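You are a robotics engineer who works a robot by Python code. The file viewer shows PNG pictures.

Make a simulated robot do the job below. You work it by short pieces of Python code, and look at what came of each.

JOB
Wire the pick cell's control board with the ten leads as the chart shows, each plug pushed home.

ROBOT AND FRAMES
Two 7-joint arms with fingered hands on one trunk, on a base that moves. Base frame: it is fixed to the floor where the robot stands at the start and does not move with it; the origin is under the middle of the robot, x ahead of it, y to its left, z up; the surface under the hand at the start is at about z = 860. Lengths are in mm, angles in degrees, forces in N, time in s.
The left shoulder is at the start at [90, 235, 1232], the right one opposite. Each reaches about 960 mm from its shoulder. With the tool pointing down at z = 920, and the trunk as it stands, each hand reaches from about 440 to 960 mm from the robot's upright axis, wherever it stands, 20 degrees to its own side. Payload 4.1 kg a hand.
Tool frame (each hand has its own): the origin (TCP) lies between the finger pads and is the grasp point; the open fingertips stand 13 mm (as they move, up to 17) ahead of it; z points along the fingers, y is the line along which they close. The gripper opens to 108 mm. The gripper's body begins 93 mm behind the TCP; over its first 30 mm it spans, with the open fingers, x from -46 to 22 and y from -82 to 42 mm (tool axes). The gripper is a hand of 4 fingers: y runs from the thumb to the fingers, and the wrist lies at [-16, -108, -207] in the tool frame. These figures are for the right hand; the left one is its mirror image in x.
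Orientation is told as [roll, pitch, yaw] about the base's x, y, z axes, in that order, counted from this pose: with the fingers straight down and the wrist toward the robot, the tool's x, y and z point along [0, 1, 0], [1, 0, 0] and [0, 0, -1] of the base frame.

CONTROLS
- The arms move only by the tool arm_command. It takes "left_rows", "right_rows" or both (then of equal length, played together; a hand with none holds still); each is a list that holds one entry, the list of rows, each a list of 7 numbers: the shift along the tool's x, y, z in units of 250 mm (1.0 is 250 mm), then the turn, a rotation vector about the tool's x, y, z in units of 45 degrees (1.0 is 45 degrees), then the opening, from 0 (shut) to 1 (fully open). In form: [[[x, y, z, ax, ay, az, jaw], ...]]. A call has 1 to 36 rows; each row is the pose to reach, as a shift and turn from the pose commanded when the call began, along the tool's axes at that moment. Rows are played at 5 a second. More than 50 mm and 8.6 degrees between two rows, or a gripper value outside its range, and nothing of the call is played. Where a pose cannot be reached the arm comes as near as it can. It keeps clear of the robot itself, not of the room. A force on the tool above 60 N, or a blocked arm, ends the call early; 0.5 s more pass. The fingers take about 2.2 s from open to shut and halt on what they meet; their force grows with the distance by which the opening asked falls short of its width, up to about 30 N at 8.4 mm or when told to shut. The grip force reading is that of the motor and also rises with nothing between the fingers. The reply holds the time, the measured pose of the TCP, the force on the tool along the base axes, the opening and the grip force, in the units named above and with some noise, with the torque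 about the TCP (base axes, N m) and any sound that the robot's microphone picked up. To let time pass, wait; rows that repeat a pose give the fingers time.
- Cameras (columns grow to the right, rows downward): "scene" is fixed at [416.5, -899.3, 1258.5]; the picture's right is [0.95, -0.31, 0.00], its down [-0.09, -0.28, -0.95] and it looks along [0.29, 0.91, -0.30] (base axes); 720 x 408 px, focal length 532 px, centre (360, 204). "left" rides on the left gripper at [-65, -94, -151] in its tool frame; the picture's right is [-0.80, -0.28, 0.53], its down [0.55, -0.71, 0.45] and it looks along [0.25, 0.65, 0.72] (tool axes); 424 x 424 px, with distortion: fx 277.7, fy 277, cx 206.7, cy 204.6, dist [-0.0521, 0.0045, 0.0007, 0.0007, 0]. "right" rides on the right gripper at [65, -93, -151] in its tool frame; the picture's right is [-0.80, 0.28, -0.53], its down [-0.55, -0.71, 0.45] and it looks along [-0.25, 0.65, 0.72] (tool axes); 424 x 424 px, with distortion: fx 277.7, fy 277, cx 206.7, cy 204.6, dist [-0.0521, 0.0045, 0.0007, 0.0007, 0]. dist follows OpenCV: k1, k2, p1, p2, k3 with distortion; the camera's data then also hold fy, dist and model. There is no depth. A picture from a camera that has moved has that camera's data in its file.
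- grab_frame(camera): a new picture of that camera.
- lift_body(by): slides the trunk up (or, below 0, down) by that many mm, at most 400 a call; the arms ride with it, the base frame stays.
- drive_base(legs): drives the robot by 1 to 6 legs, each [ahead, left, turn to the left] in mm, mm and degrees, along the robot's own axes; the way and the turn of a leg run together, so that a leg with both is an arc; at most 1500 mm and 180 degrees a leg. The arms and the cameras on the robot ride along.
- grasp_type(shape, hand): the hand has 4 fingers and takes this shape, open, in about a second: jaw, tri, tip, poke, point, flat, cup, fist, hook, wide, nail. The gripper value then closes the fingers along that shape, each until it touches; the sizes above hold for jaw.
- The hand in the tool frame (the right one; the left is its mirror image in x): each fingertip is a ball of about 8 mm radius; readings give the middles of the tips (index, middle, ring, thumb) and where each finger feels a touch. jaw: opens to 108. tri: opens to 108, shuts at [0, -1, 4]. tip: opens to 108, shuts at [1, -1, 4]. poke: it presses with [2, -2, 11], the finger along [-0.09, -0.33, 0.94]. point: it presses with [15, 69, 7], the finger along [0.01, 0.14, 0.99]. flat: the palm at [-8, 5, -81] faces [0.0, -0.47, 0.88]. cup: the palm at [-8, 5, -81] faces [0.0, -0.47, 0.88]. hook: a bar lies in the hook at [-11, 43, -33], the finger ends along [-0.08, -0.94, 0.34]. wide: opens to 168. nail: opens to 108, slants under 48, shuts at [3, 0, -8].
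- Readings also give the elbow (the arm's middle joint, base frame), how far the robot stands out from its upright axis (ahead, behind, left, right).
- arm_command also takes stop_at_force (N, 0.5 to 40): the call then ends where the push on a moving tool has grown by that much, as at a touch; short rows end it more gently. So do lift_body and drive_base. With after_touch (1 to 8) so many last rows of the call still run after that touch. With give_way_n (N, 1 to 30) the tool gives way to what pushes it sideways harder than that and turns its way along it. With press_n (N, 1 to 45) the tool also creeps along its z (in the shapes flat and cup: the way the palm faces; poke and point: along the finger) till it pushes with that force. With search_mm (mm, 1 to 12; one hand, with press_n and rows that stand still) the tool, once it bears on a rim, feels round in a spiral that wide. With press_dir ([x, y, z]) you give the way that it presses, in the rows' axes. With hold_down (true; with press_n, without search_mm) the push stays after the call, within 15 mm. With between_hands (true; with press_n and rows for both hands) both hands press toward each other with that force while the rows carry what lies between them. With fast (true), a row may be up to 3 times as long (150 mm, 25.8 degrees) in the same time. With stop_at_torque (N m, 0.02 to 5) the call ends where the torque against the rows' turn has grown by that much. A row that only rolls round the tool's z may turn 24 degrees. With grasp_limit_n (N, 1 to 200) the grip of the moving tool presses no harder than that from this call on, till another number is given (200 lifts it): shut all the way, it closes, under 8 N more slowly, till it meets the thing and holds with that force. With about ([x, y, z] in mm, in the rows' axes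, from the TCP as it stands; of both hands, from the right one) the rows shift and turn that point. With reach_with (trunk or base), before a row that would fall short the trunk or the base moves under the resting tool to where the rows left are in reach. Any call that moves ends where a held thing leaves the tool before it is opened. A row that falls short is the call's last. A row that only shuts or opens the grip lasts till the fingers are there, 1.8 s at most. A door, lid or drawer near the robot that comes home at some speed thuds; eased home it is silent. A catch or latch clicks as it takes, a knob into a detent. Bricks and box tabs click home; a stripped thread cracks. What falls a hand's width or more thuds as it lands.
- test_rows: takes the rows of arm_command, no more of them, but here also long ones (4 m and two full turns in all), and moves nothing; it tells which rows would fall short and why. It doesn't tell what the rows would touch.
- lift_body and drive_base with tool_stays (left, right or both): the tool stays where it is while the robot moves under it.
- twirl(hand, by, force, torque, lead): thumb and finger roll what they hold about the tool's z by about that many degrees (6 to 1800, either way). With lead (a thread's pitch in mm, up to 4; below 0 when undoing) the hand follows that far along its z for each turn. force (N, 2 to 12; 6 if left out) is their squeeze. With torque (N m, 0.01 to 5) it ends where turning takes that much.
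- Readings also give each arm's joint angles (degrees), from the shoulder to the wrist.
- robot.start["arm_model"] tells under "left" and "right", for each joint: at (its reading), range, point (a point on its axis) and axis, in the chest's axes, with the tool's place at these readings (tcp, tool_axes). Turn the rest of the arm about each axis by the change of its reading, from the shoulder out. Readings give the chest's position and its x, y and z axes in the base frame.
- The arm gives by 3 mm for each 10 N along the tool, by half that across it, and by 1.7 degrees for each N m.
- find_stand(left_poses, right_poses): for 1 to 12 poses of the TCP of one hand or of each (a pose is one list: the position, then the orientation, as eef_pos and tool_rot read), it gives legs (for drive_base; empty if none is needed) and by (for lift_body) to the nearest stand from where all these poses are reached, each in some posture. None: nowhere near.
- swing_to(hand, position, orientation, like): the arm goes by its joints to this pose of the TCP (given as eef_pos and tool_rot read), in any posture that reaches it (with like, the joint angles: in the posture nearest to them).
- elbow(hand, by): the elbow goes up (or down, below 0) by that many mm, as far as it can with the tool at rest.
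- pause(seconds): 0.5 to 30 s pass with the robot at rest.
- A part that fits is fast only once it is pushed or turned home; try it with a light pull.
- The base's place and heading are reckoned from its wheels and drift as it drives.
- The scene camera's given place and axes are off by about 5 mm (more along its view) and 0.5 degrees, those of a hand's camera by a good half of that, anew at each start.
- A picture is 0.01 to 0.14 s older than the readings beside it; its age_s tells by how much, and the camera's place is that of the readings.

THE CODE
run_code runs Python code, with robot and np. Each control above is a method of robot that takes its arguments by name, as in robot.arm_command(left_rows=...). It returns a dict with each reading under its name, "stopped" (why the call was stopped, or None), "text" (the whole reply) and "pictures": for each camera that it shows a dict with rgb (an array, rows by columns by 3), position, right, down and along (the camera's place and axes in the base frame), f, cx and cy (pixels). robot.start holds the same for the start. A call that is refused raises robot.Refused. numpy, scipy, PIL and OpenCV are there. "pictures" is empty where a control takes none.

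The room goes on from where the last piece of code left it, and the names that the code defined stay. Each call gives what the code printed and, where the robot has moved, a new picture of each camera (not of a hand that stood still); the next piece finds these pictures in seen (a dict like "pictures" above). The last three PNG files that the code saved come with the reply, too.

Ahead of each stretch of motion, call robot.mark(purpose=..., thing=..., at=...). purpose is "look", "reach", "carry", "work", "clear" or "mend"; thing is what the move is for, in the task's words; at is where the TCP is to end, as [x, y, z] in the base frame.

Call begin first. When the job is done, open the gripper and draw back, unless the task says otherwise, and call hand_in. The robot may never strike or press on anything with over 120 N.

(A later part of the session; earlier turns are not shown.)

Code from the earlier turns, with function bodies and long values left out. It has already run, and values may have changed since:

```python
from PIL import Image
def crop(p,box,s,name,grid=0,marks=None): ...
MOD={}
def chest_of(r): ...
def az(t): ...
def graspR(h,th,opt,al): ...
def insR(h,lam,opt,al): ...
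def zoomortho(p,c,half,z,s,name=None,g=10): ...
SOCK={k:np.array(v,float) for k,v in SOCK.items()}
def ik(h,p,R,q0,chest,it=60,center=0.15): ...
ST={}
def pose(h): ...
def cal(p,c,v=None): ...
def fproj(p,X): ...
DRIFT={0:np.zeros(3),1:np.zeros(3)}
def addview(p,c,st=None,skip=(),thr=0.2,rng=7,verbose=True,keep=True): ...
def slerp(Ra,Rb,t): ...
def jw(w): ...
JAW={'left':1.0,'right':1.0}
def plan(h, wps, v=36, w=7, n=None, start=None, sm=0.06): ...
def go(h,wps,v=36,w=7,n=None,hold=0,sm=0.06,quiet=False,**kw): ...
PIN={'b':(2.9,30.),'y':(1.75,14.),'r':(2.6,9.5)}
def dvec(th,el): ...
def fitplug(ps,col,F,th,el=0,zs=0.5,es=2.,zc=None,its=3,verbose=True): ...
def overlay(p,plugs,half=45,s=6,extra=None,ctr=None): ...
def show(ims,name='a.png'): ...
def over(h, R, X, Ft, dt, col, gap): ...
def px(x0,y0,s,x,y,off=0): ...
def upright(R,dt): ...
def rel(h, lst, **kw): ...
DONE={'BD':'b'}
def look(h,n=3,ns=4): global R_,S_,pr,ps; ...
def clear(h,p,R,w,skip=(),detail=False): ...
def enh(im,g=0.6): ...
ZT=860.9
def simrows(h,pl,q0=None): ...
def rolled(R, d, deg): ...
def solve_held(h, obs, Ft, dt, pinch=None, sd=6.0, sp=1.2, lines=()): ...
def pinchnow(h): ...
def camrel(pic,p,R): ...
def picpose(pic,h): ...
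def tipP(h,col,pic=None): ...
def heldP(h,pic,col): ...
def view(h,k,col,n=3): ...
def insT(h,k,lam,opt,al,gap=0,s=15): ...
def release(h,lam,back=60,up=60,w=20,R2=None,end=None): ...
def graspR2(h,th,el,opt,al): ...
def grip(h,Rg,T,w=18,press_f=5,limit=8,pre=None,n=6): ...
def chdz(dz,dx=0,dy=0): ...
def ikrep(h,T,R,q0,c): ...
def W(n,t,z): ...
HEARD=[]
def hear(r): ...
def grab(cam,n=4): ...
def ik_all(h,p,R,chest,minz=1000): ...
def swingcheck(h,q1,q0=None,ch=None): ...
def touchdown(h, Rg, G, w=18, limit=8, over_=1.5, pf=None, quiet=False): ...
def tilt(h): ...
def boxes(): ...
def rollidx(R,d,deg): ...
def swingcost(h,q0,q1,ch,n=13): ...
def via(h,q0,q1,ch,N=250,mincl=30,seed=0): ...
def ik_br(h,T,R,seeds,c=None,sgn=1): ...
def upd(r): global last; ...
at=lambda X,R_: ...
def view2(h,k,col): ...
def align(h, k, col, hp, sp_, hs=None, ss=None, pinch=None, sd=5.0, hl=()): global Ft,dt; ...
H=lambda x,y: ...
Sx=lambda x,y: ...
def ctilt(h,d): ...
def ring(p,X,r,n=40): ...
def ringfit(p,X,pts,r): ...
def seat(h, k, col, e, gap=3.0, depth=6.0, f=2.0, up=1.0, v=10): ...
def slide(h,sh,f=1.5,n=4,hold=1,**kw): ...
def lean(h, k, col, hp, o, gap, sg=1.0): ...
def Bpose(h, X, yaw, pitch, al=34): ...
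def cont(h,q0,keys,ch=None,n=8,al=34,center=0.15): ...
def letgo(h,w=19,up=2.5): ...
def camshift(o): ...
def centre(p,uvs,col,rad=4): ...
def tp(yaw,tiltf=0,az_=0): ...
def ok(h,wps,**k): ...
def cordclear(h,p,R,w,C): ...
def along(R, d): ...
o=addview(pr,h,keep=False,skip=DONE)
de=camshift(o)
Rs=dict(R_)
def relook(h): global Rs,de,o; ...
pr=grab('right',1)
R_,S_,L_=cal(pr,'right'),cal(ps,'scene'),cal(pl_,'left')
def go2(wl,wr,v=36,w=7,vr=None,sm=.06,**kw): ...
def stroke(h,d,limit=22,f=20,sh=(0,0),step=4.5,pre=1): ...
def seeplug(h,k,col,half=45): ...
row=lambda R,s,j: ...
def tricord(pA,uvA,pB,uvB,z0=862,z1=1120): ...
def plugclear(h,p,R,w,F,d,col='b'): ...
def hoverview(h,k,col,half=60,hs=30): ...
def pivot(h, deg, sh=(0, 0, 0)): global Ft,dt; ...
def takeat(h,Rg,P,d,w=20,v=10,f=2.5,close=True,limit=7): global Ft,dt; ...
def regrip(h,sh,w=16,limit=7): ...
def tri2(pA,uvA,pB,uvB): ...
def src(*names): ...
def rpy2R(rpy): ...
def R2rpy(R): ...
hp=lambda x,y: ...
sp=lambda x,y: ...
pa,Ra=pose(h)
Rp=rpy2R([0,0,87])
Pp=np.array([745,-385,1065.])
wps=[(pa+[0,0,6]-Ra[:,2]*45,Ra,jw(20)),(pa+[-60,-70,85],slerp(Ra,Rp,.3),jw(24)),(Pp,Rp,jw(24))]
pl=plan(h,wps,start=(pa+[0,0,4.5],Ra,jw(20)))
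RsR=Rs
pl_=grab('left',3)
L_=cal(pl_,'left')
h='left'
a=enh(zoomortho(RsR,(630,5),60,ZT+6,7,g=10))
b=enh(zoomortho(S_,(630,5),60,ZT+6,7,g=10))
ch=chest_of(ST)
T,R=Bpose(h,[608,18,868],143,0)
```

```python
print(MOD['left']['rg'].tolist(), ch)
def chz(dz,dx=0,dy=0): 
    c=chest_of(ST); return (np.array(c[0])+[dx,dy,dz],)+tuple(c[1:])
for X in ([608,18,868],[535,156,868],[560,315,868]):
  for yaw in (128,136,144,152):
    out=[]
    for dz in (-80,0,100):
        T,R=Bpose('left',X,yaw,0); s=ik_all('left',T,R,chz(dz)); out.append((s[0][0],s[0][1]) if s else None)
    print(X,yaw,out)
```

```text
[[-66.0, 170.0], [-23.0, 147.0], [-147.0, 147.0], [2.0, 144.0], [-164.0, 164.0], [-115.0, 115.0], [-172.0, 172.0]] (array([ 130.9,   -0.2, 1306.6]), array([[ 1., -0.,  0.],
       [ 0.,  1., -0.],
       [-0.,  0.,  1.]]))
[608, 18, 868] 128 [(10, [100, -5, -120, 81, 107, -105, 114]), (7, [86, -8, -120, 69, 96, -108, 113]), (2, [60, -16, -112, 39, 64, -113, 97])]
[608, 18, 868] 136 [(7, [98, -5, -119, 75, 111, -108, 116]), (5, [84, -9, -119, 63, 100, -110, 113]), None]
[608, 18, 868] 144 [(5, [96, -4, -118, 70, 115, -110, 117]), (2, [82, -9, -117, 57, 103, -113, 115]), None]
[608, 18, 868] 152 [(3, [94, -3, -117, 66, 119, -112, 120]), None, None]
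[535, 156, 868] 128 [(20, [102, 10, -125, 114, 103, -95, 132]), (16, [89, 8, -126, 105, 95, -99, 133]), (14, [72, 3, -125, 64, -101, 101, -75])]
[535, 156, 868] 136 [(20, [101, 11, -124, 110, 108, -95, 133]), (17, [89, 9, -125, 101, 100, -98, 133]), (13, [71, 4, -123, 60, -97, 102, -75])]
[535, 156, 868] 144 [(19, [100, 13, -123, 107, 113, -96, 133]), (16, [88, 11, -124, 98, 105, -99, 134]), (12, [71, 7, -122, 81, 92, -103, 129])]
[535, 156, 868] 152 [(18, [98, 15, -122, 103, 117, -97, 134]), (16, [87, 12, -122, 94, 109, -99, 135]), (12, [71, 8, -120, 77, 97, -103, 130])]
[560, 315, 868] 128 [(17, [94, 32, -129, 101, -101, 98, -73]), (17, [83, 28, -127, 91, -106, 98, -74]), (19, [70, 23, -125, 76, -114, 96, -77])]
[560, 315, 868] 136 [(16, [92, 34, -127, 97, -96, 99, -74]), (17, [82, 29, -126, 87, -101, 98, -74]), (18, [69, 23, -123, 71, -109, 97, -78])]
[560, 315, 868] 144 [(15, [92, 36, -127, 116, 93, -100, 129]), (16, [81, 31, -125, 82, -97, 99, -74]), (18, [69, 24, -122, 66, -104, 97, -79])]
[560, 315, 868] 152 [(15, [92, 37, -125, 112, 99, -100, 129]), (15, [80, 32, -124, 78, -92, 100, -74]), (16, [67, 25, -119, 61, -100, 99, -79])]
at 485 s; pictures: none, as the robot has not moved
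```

```python
for X in ([645,-14,868],[630,-2,868],[610,16,868]):
  for yaw in (122,130,138):
    out=[]
    for dz in (-160,-80,0):
        T,R=Bpose('left',X,yaw,0); q,e,er,pts=ik('left',T,R,[85,0,-119,65,-80,105,-66],chz(dz),it=60); m=MOD['left']
        out.append((round(e+3*er,1),round(np.minimum(q-m['rg'][:,0],m['rg'][:,1]-q).min()),pts[3].round().tolist()))
    print(X,yaw,out)
pa,Ra=pose('left')
for yaw in (130,138):
    T,R=Bpose('left',[640,-10,872],yaw,0); T2,_=Bpose('left',[610,16,868],yaw,0)
    ok('left',[(np.array([590,170,990]),slerp(Ra,R,.5),None),(T+[0,0,40],R,None),(T,R,None),(T2,R,None)])
```

```text
[645, -14, 868] 122 [(np.float64(0.0), 6, [546.0, 36.0, 1200.0]), (np.float64(0.0), 5, [543.0, 35.0, 1199.0]), (np.float64(0.0), 5, [512.0, 26.0, 1193.0])]
[645, -14, 868] 130 [(np.float64(0.0), 2, [549.0, 39.0, 1184.0]), (np.float64(2.1), 2, [540.0, 35.0, 1184.0]), (np.float64(0.0), 3, [491.0, 11.0, 1174.0])]
[645, -14, 868] 138 [(np.float64(10.9), 2, [547.0, 35.0, 1175.0]), (np.float64(20.6), 2, [534.0, 31.0, 1169.0]), (np.float64(70.4), 2, [501.0, 32.0, 1161.0])]
[630, -2, 868] 122 [(np.float64(0.0), 8, [549.0, 43.0, 1213.0]), (np.float64(0.0), 7, [549.0, 43.0, 1213.0]), (np.float64(0.0), 6, [527.0, 40.0, 1208.0])]
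[630, -2, 868] 130 [(np.float64(0.0), 4, [553.0, 47.0, 1200.0]), (np.float64(0.0), 3, [549.0, 46.0, 1199.0]), (np.float64(0.0), 3, [519.0, 37.0, 1192.0])]
[630, -2, 868] 138 [(np.float64(2.9), 2, [555.0, 49.0, 1189.0]), (np.float64(6.6), 2, [547.0, 46.0, 1188.0]), (np.float64(14.6), 2, [505.0, 28.0, 1175.0])]
[610, 16, 868] 122 [(np.float64(0.0), 10, [552.0, 53.0, 1229.0]), (np.float64(0.0), 9, [556.0, 53.0, 1229.0]), (np.float64(0.0), 7, [541.0, 54.0, 1224.0])]
[610, 16, 868] 130 [(np.float64(0.0), 7, [557.0, 59.0, 1217.0]), (np.float64(0.0), 6, [558.0, 59.0, 1218.0]), (np.float64(0.0), 5, [539.0, 57.0, 1212.0])]
[610, 16, 868] 138 [(np.float64(0.0), 4, [562.0, 67.0, 1206.0]), (np.float64(0.0), 3, [560.0, 66.0, 1206.0]), (np.float64(1.4), 2, [535.0, 59.0, 1200.0])]
15 rows: every row is in reach
15 rows: every row is in reach
at 485 s; pictures: scene
```

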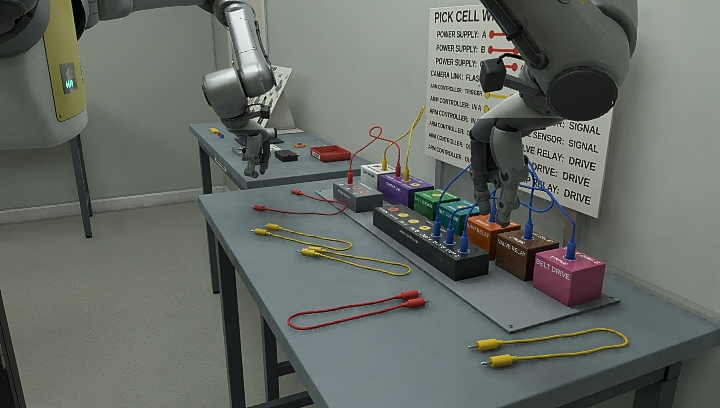

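```python
p,R=pose('right'); c=p+R@np.array([65,-93,-151.]); u=fproj(S_,c)[0]; print(u,np.linalg.norm(c-S_['position'])/532)
ax=[R@np.array(v) for v in ([-0.80,0.28,-0.53],[-0.55,-0.71,0.45],[-0.25,0.65,0.72])]
mk=[fproj(S_,c+a*i*ax[0]+b*j*ax[1]+k_*ax[2])[0] for a,b in [(16,16)] for i in (-1,1) for j in (-1,1) for k_ in (0,-20)]
im1=enh(crop(S_,(int(u[0])-40,int(u[1])-40,int(u[0])+40,int(u[1])+40),10,'c.png',marks=mk+[u]))
p,R=pose('left'); c=p+R@np.array([-65,-94,-151.]); u=fproj(S_,c)[0]; print(u,np.linalg.norm(c-S_['position'])/532)
im2=enh(crop(S_,(int(u[0])-40,int(u[1])-40,int(u[0])+40,int(u[1])+40),10,'c.png',marks=[u]))
show([im1,im2])
```

```text
[488.2  87.9] 0.9381658977283498
[265.9 116.9] 2.1173208596155964
at 485 s; pictures: c.png, a.png
```

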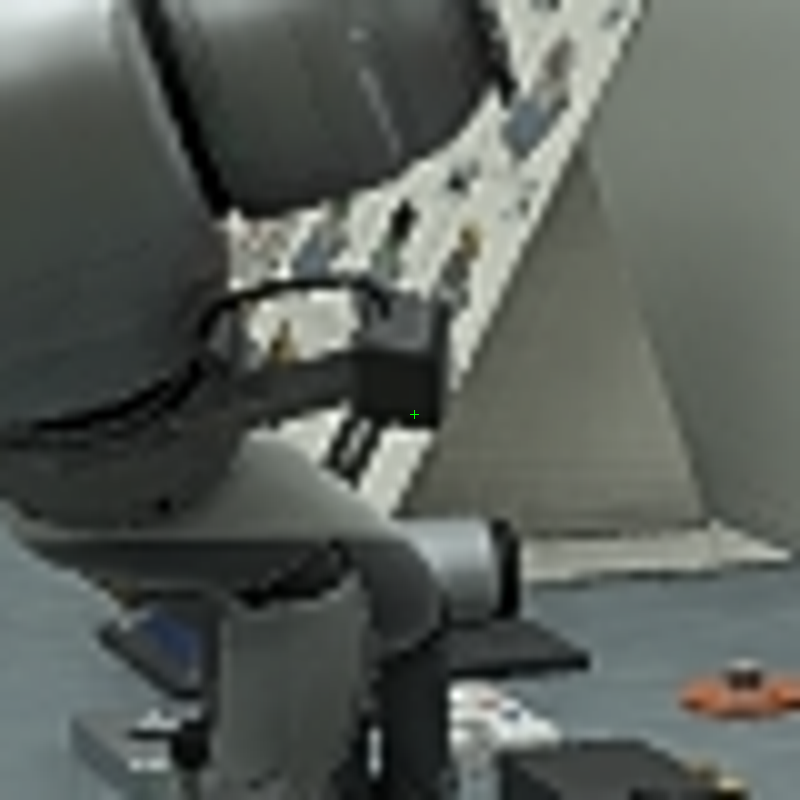

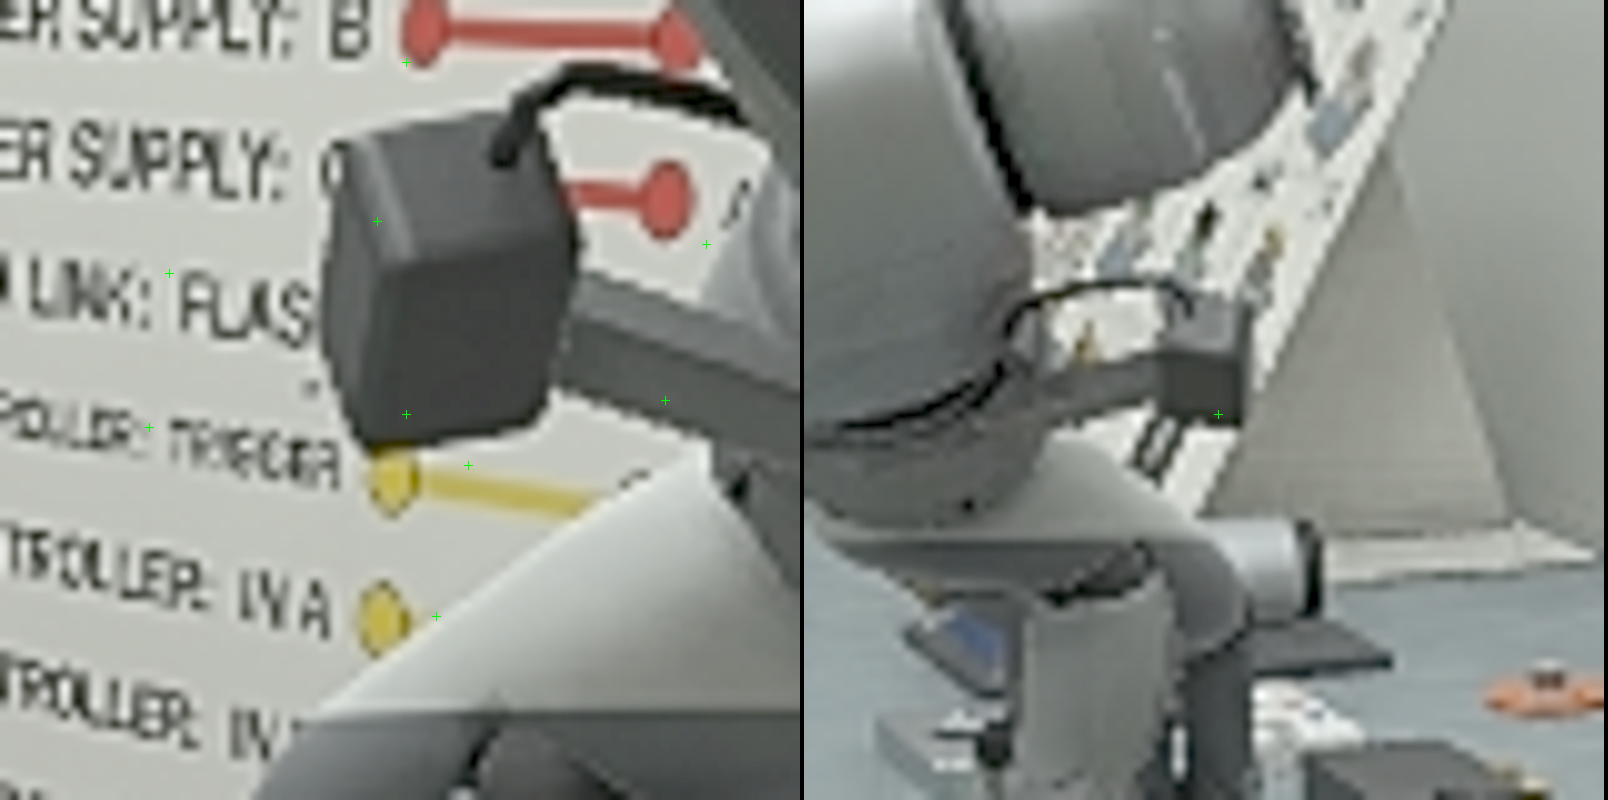

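```python
h='left'; col='y'
Fa,tha,_=fitplug([S_,RsR],'y',[555,191,867.2],137); Fb,thb,_=fitplug([S_,RsR],'y',[526,168,867.2],137)
show([enh(overlay(S_,[(Fa,dvec(tha,0),'y'),(Fb,dvec(thb,0),'y')],half=25,s=16)),enh(overlay(RsR,[(Fa,dvec(tha,0),'y'),(Fb,dvec(thb,0),'y')],half=25,s=16))])
G=Fa-15*az(tha); G[2]=868.5
T,Rg=Bpose(h,G,tha,0); pa,Ra=pose(h)
wps=[(np.array([555,240,950]),slerp(Ra,Rg,.55),jw(24)),(T+[0,0,24],Rg,jw(19))]
pl=plan(h,wps,start=(pa,Ra,1.)); q=simrows(h,pl); ok(h,wps)
for lam in (150,165,180):
    print(lam,cont(h,q,[(G,tha,0),(G+[60,-40,70],tha+5,25),(SOCK['AIA']+[-50,30,70],lam,80),(SOCK['AIA']+[0,0,30],lam,90)])[1], clear(h,*Bpose(h,SOCK['AIA']+[0,0,15],lam,90),10,('ctrl',),True))
print(HEARD, DRIFT)
```

```text
plug F [557.  188.1 866.5] th 132.9 el -1.1 dr [-0.3 -0.2] rms 0.12
plug F [527.8 164.2 866.7] th 134.5 el -1.0 dr [-0.3 -0.3] rms 0.13
sim: q [83, 16, -116, 79, -98, 110, -75] worst 0 minmarg 5 arm 107 maxstep 8 elbow [ 595.  219. 1257.]
11 rows: every row is in reach
150 q [93, 21, -111, 82, -131, 72, -8] worst 0 mg 12 step 7 tot 76 |q6|min 72 elb [ 601.  226. 1334.] (48.6, 'board', [-1.0, -14.0, 2.0])
165 q [94, 15, -112, 73, -120, 78, -3] worst 0 mg 12 step 7 tot 84 |q6|min 78 elb [ 598.  185. 1328.] (48.6, 'board', [-1.0, -14.0, 2.0])
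180 q [93, 9, -112, 62, -110, 85, 0] worst 0 mg 12 step 8 tot 92 |q6|min 85 elb [ 592.  150. 1312.] (48.6, 'board', [-1.0, -14.0, 2.0])
[(315.1, 'heard: snap'), (347.7, 'heard: snap'), (416.5, 'heard: snap'), (441.0, 'heard: snap'), (462.6, 'heard: snap'), (480.4, 'heard: snap')] {0: array([-0.2, -0.3,  0. ]), 1: array([0., 0., 0.])}
at 485 s; pictures: scene, a.png
```

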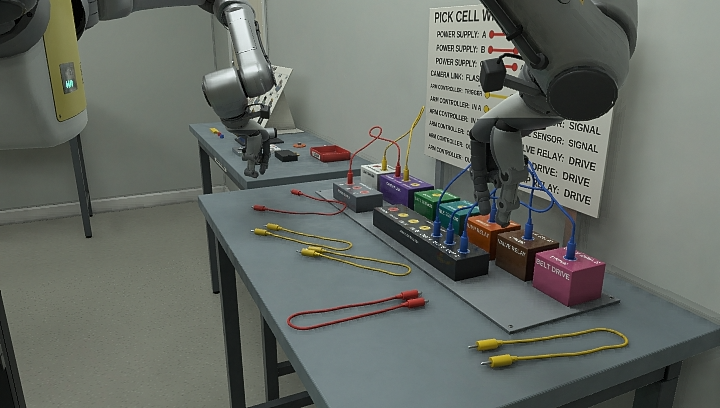

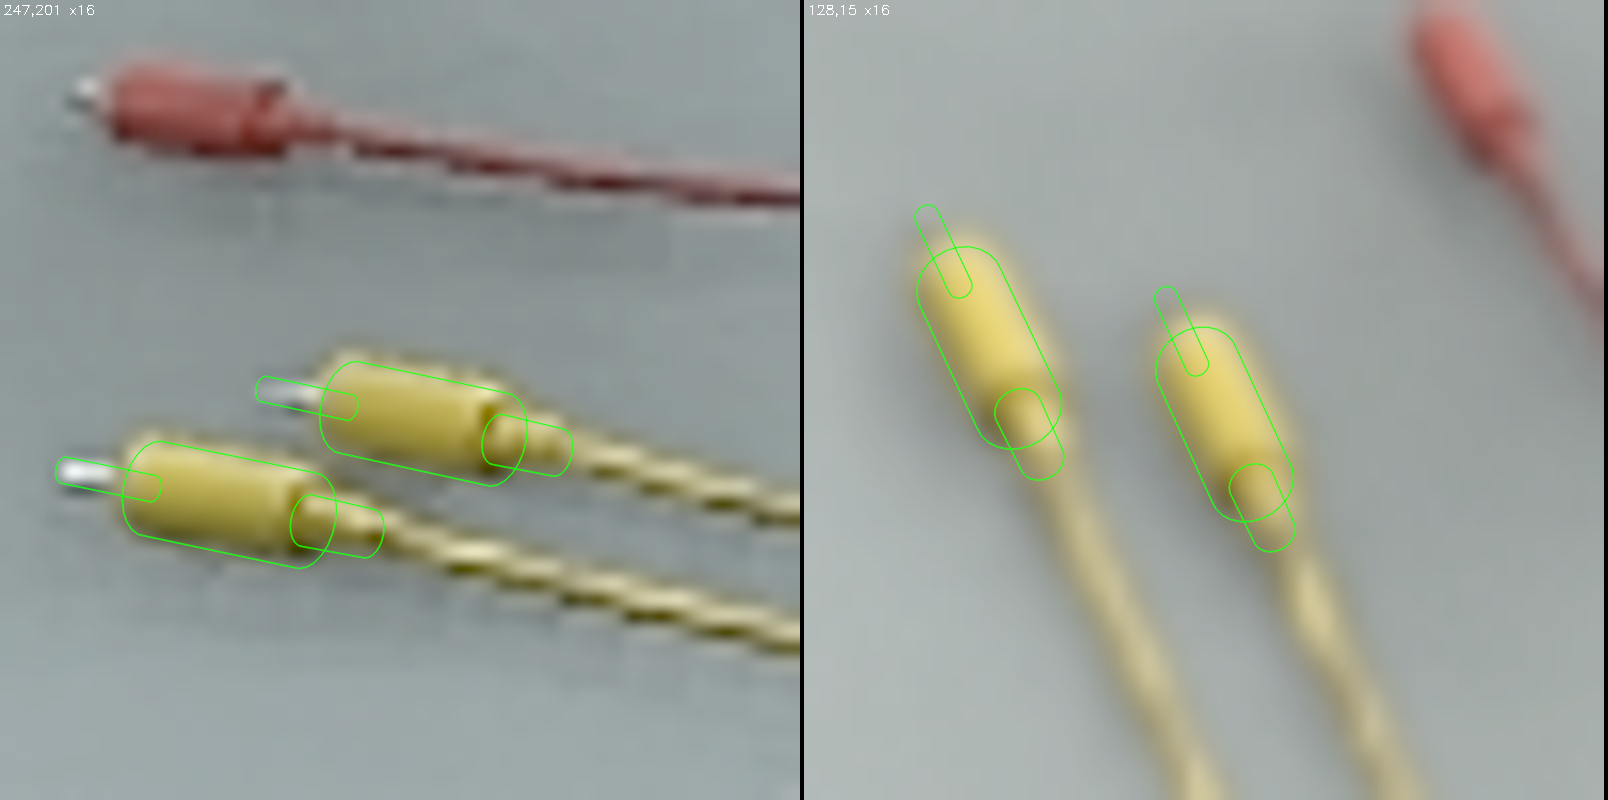

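```python
robot.mark(purpose='reach',thing='second yellow lead, first plug',at=[float(x) for x in T])
upd(robot.grasp_type(shape='tip',hand='left')); JAW['left']=1.
go(h,wps,grasp_limit_n=7)
look(h); F,th,el=fitplug([R_,S_],'y',Fa,tha); F2,th2,_=fitplug([R_],'y',Fa,tha,zs=.3,es=.5)
show([enh(overlay(R_,[(F,dvec(th,el),'y')],half=60,s=7)),enh(overlay(S_,[(F,dvec(th,el),'y')],half=30,s=14))])
```

```text
t 490.2 left pos [567.8, 174.3, 895.1] rot [56.2, 0.1, 42.8] F [-0.2, -0.4, 0.1] T [-0.01, 0.04, -0.03] open 20.5 grip 0.1 q [87.2, 13.9, -122.3, 80.3, -91.6, 103.9, -73.2] tips [-0.9, 15.5, 3.5] [-0.5, -16.9, 1.9] stopped None
   >> left joints allow a turn about the tool's z of: [90.0, -50.0]
   err [-1.3 -1.4  0.4] ang 0.2
plug F [556.4 187.2 867.4] th 134.7 el 0.4 dr [-0.4 -0.5] rms 0.08
plug F [556.3 187.5 867.3] th 134.4 el 0.2 dr [-0.4] rms 0.06
at 490 s; pictures: scene, left, a.png
```

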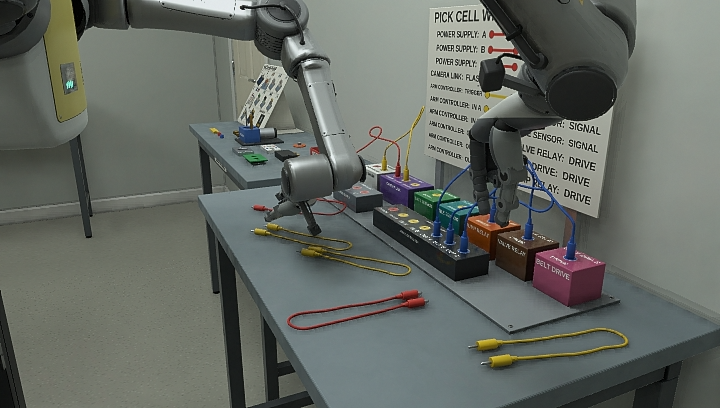

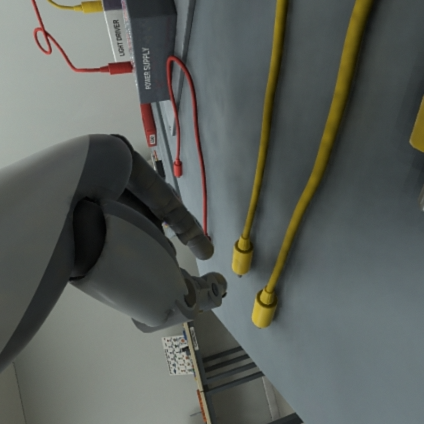

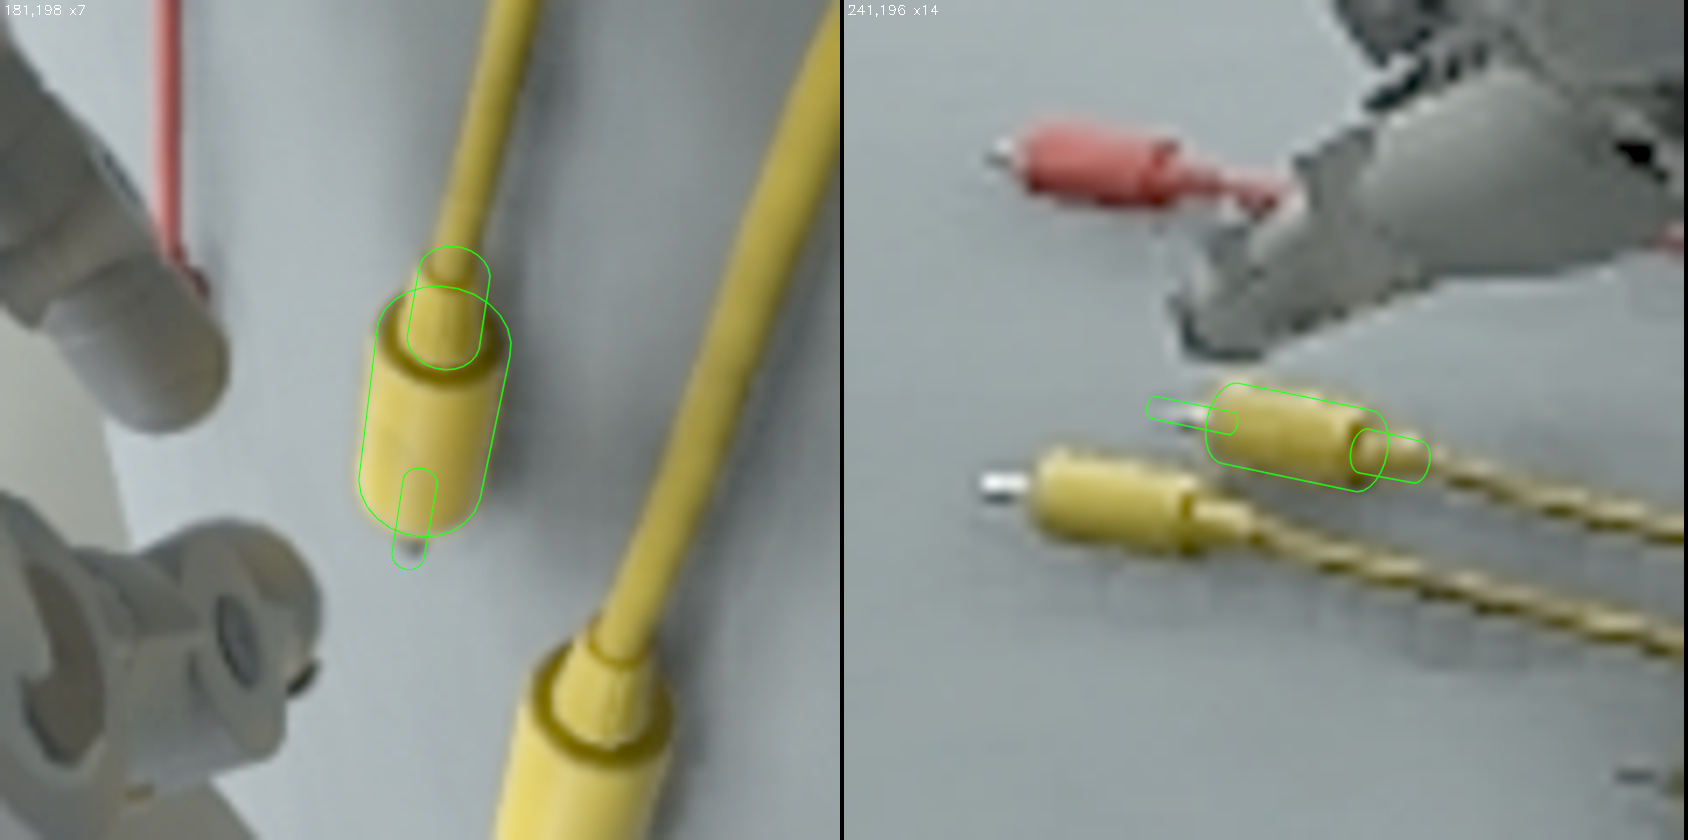

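```python
G=F-15*az(th); G[2]=867.2; Rg=graspR(h,th,'B',34)
T=touchdown(h,Rg,G,w=19,limit=8,pf=4)
dt=Rg.T@az(th); ctilt(h,dt); p,R=pose(h); Ft=R.T@(F-p); print('Ft',Ft,'dt',dt,'pinch',pinchnow(h))
```

```text
down [0.5 1.2 0.3] [-0.1, -0.6, -0.1] stop [[-3.0, 19.4, 13.3], None, None, None]
t 494.8 left pos [568.6, 172.6, 870.0] rot [56.1, -0.2, 44.6] F [-0.7, -0.6, 2.9] T [0.04, 0.01, 0.03] open 8.8 grip 8.2 q [84.5, 12.4, -122.9, 75.8, -91.8, 103.4, -73.6] tips [-1.4, 11.3, 3.7] [-0.5, -13.7, 2.5] stopped None
   >> left_touch: [[-2.1, 7.8, 6.7], -, -, [-2.0, -7.2, 3.7]]
   >> left joints allow a turn about the tool's z of: [90.0, -50.0]
moved [-0.2 -1.2 -0.1]
contact vec idx [-0.7 -3.5  3. ] thumb [-1.5  6.5  1.2] touch dist 15.3 tips 25.0
tilt idx 33 thumb 16 mean 25 | axial 2.1 0.2 | touch dist 15.3 tips 25.0
Ft [ 8.4  1.5 17.2] dt [ 0.6 -0.   0.8] pinch [-2.   0.3  5.2]
at 495 s; pictures: scene, left
```

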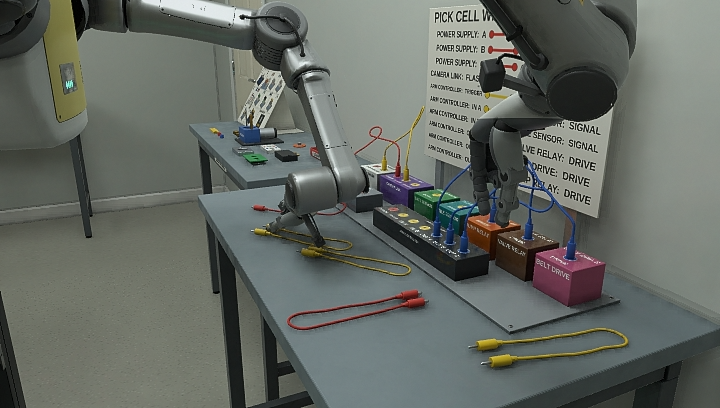

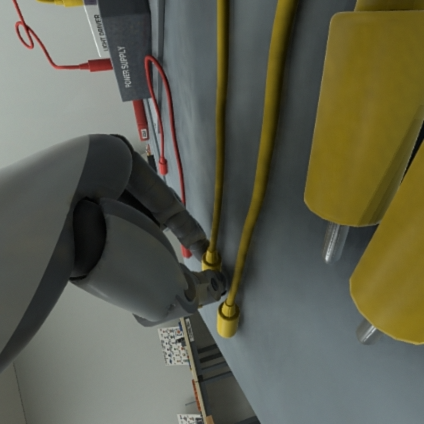

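```python
k='AIA'; lam=182
def carryB(h,k,col,lam,keys,gap=12,v=30,w=6.5,al=34):
    Ri=upright(insR(h,lam,'B',al),dt); Ti=over(h,Ri,SOCK[k],Ft,dt,col,gap)
    return [Bpose(h,X,y,pt,al)+(0.,) for X,y,pt in keys]+[(Ti,Ri,0.)],Ti
pin=np.array([-1,-1,3.2]); Ft=pin+dt*15+1.5*np.cross([0,1,0],dt)*np.sign(np.cross([0,1,0],dt)[2]); print(Ft)
wps,Ti=carryB(h,k,col,lam,[([585,150,930],138,22),([650,70,968],155,55),([755,12,965],177,85)])
pl=plan(h,wps,v=30,w=6.5); simrows(h,pl); print(min((clear(h,a,b,8,('table',),True) for a,b,j in pl),key=lambda x:x[0]))
if ok(h,wps):
    robot.mark(purpose='carry',thing='second yellow lead, first plug to ARM CONTROLLER: IN A',at=[float(x) for x in Ti])
    rel(h,[([0,0,3],0.),([0,0,9],0.),([0,0,15],0.)]); print(ST[h+'_touch']); tl=ctilt(h,dt)
    if tl is not None and tl<19:
        go(h,wps,v=30,w=6.5); ctilt(h,dt); hoverview(h,k,col)
```

```text
[ 6.1 -1.  16.5]
sim: q [93, 10, -109, 62, -111, 88, 0] worst 0 minmarg 12 arm 90 maxstep 6 elbow [ 594.  155. 1314.]
(34.0, 'ctrl', [-1.0, -12.0, 2.0])
18 rows: every row is in reach
[[-1.8, 5.9, 5.9], None, None, [-2.1, -6.9, 4.0]]
tilt idx 14 thumb 18 mean 16 | axial 0.5 0.3 | touch dist 12.9 tips 26.2
t 501.2 left pos [816.9, 23.4, 952.8] rot [-34.0, 0.1, 92.0] F [-0.4, -0.2, 0.0] T [0.02, -0.02, 0.0] open 9.2 grip 4.1 q [93.1, 10.9, -108.8, 64.3, -111.6, 88.7, 1.6] tips [-0.7, 12.4, 4.6] [-0.5, -13.7, 2.5] stopped None
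   >> left_touch: [[-1.3, 5.7, 4.8], -, -, [-2.3, -7.7, 3.5]]
   >> left joints allow a turn about the tool's z of: [110.0, -220.0]
   err [-0.9  1.3  2.4] ang 0.1
tilt idx 5 thumb 19 mean 12 | axial -0.2 -0.2 | touch dist 13.5 tips 26.2
left PB(-1.5,-2.5|0.09) PC(-1.4,-2.4|0.07) CT(-1.8,-2.3|0.04) GS(-1.7,-2.0|0.03) TS(-1.6,-1.7|0.01)
de [1.4 1.5 0.5]
tip-sock [-0.9  3.  13.4]
at 501 s; pictures: scene, left, a.png
```

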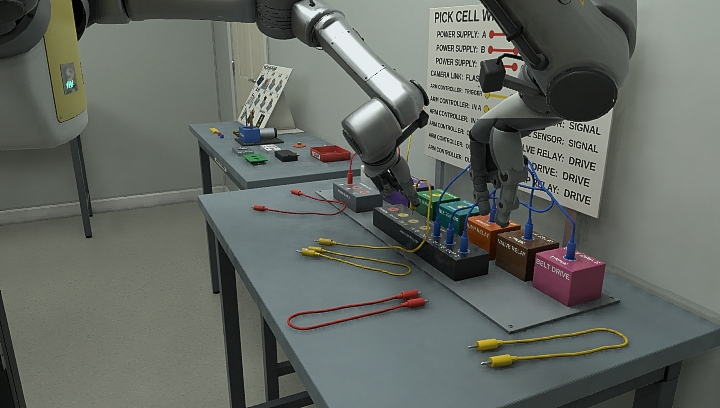

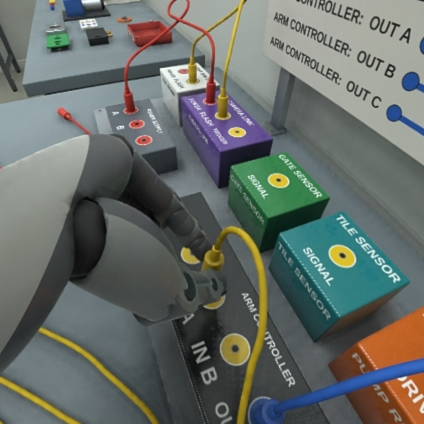

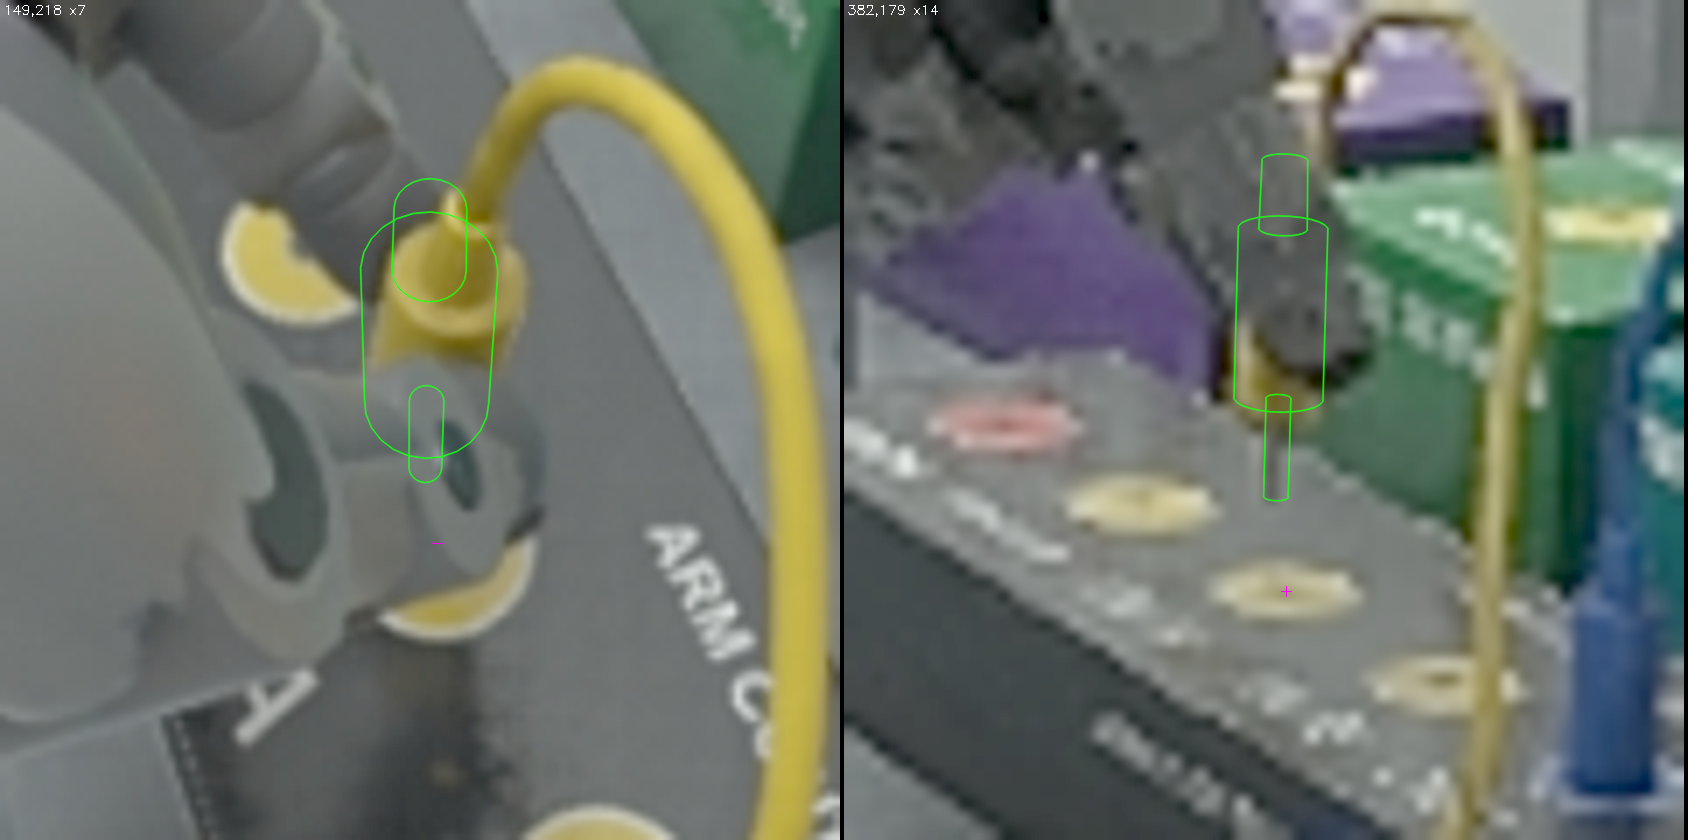

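```python
ps=grab('scene',12); S_=cal(ps,'scene'); prr=grab('right',6); RR_=cal(prr,'right'); orr=addview(prr,'right',keep=False,skip=DONE)
def stretch(im,lo=1,hi=99,g=.8):
    a=im.astype(float); l,u=np.percentile(a,lo),np.percentile(a,hi); return (np.clip((a-l)/(u-l),0,1)**g*255).astype(np.uint8)
u=fproj(RR_,SOCK[k]+[0,0,25])[0]; print(u)
a=stretch(crop(S_,(398,188,428,228),21,'c.png'),1,90); b=enh(crop(RR_,(int(u[0])-25,int(u[1])-25,int(u[0])+25,int(u[1])+25),16,'c.png'))
show([a,b])
```

```text
right AT(1.1,5.1|0.07) AIA(0.7,4.6|0.06) CT(2.1,6.1|0.18)
[246.8 125. ]
at 501 s; pictures: c.png, a.png
```

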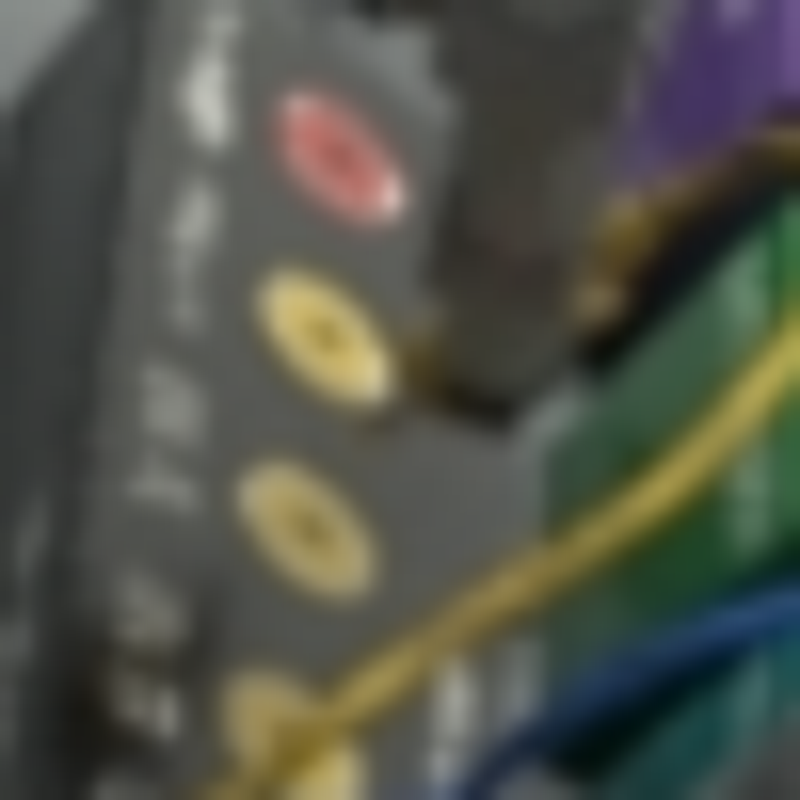

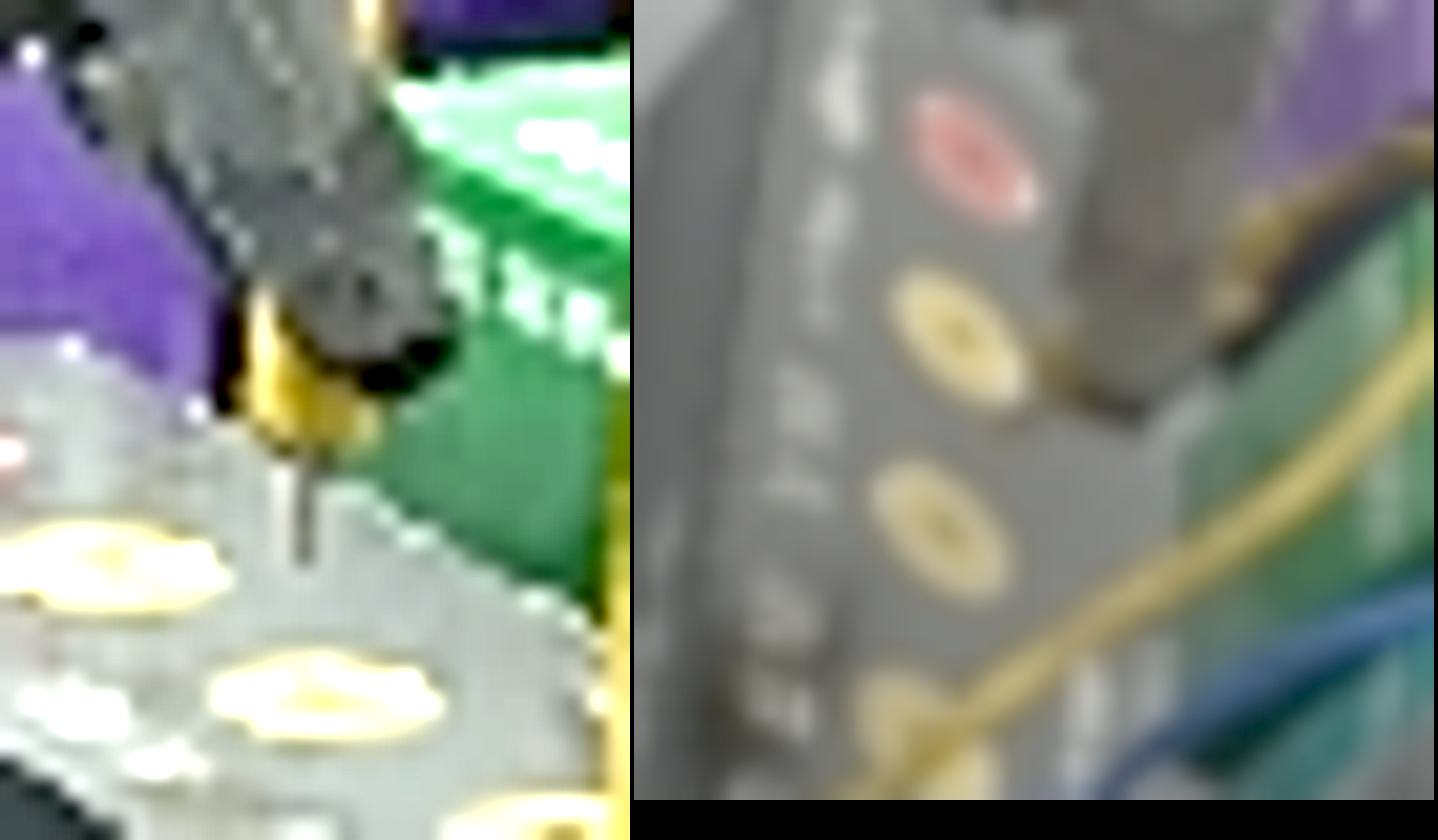

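```python
hp=lambda x,y:px(149,218,7,x,y); sp=lambda x,y:px(398,188,21,x,y)
pinC=lambda h:(np.array(ST[h+'_touch'][0])+np.array(ST[h+'_touch'][3]))/2
Ft0,dt0=Ft.copy(),dt.copy()
e=align(h,k,col,[(-25,hp(459,283),.5),(-35,hp(471,208),1.2)],[(14.7,sp(294,562),.5),(0,sp(308,428),.5)],hs=[(SOCK[a],o[a]) for a in o],ss=sp(326,695),sd=8)
print(Ft,dt)
p,R=picpose(pr,h); P=[(p+de+R@Ft,R@dt,col)]; c=SOCK[k]+[0,0,28]
show([enh(overlay(Rs,P,half=40,s=10,extra=[SOCK[k]],ctr=c)),enh(overlay(S_,P,half=20,s=20,extra=[SOCK[k]],ctr=c))])
```

```text
e [  5.3  -1.5 -12.7] sd [1.1 1.9 0.8] dir [-12.   -1.  -99.3] delta [1.3 1.4 0.6] maxres 1.7
[ 7.5 -2.1 17.1] [ 0.7 -0.   0.8]
at 501 s; pictures: a.png
```

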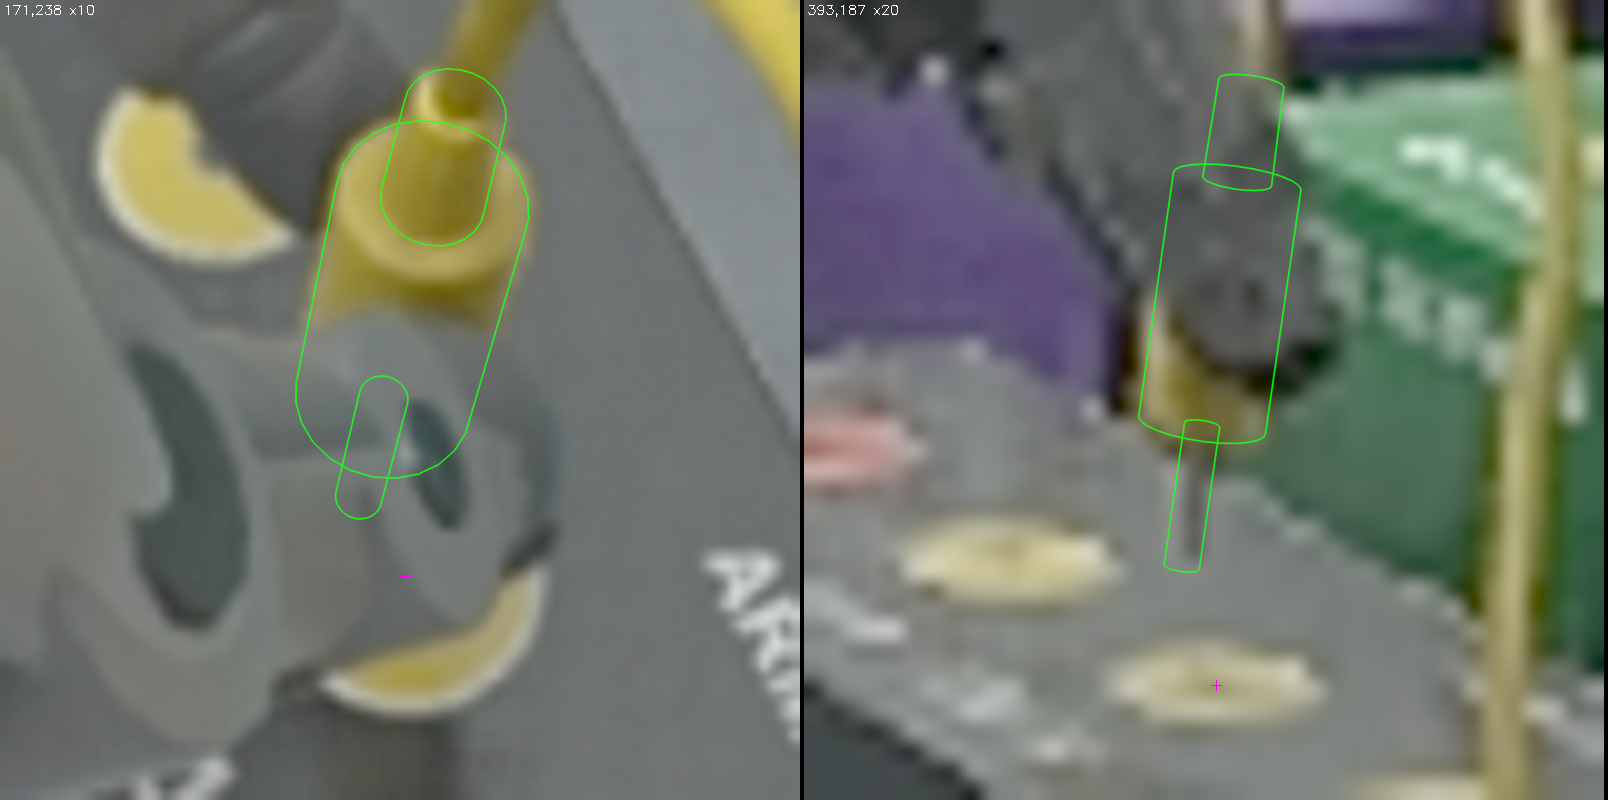

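```python
robot.mark(purpose='work',thing='second yellow lead, plug into ARM CONTROLLER: IN A',at=[float(x) for x in pose(h)[0]+e-[0,0,14.7]])
seat(h,k,col,e,gap=3,depth=9,f=2)
def seeB(h,k,col):
    global ps,S_
    relook(h); ps=grab('scene',10); S_=cal(ps,'scene'); p,R=picpose(pr,h); P=[(p+de+R@Ft,R@dt,col)]; c=SOCK[k]+[0,0,18]; print('tip-sock',p+de+R@(Ft+dt*PIN[col][1])-SOCK[k])
    u=fproj(S_,c)[0].astype(int)
    show([enh(overlay(Rs,P,half=40,s=10,extra=[SOCK[k]],ctr=c)),stretch(crop(S_,(u[0]-15,u[1]-20,u[0]+15,u[1]+20),20,'c.png',marks=[fproj(S_,SOCK[k])[0]]),1,92)]); print('scene crop',u-[15,20],'x20 off 804')
seeB(h,k,col)
```

```text
t 504.0 left pos [819.7, 21.5, 935.0] rot [-41.3, 0.0, 92.0] F [-0.6, 0.1, -1.0] T [-0.01, 0.01, 0.0] open 10.4 grip 4.4 q [91.7, 8.1, -111.6, 64.4, -116.7, 88.4, 10.0] tips [-1.6, 10.5, 3.7] [-0.5, -13.7, 2.5] stopped stopped in row 4 (left hand): the force on the tool changed by as much as was asked; the commanded pose now lies on the row's line, as far along as the tool got
   >> left_touch: [[-1.6, 5.7, 5.3], -, -, [-1.3, -7.3, 4.3]]
   >> left joints allow a turn about the tool's z of: [110.0, -210.0]
   >> stopped in row 4 (left hand): the force on the tool changed by as much as was asked; the commanded pose now lies on the row's line, as far along as the tool got
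tip below surface 4.7 lateral [ 1.7 -0.2]
tilt idx 12 thumb 16 mean 14 | axial 1.2 0.8 | touch dist 13.0 tips 24.3
left PB(-1.4,-2.7|0.11) PC(-1.2,-2.8|0.09) AIB(-1.4,-1.4|0.06) CT(-1.8,-2.5|0.05) GS(-1.7,-1.8|0.04) TS(-1.6,-1.5|0.02)
de [1.1 1.2 0.7]
tip-sock [ 2.4  0.2 -4.3]
scene crop [398 192] x20 off 804
at 504 s; pictures: scene, left, c.png, a.png
```

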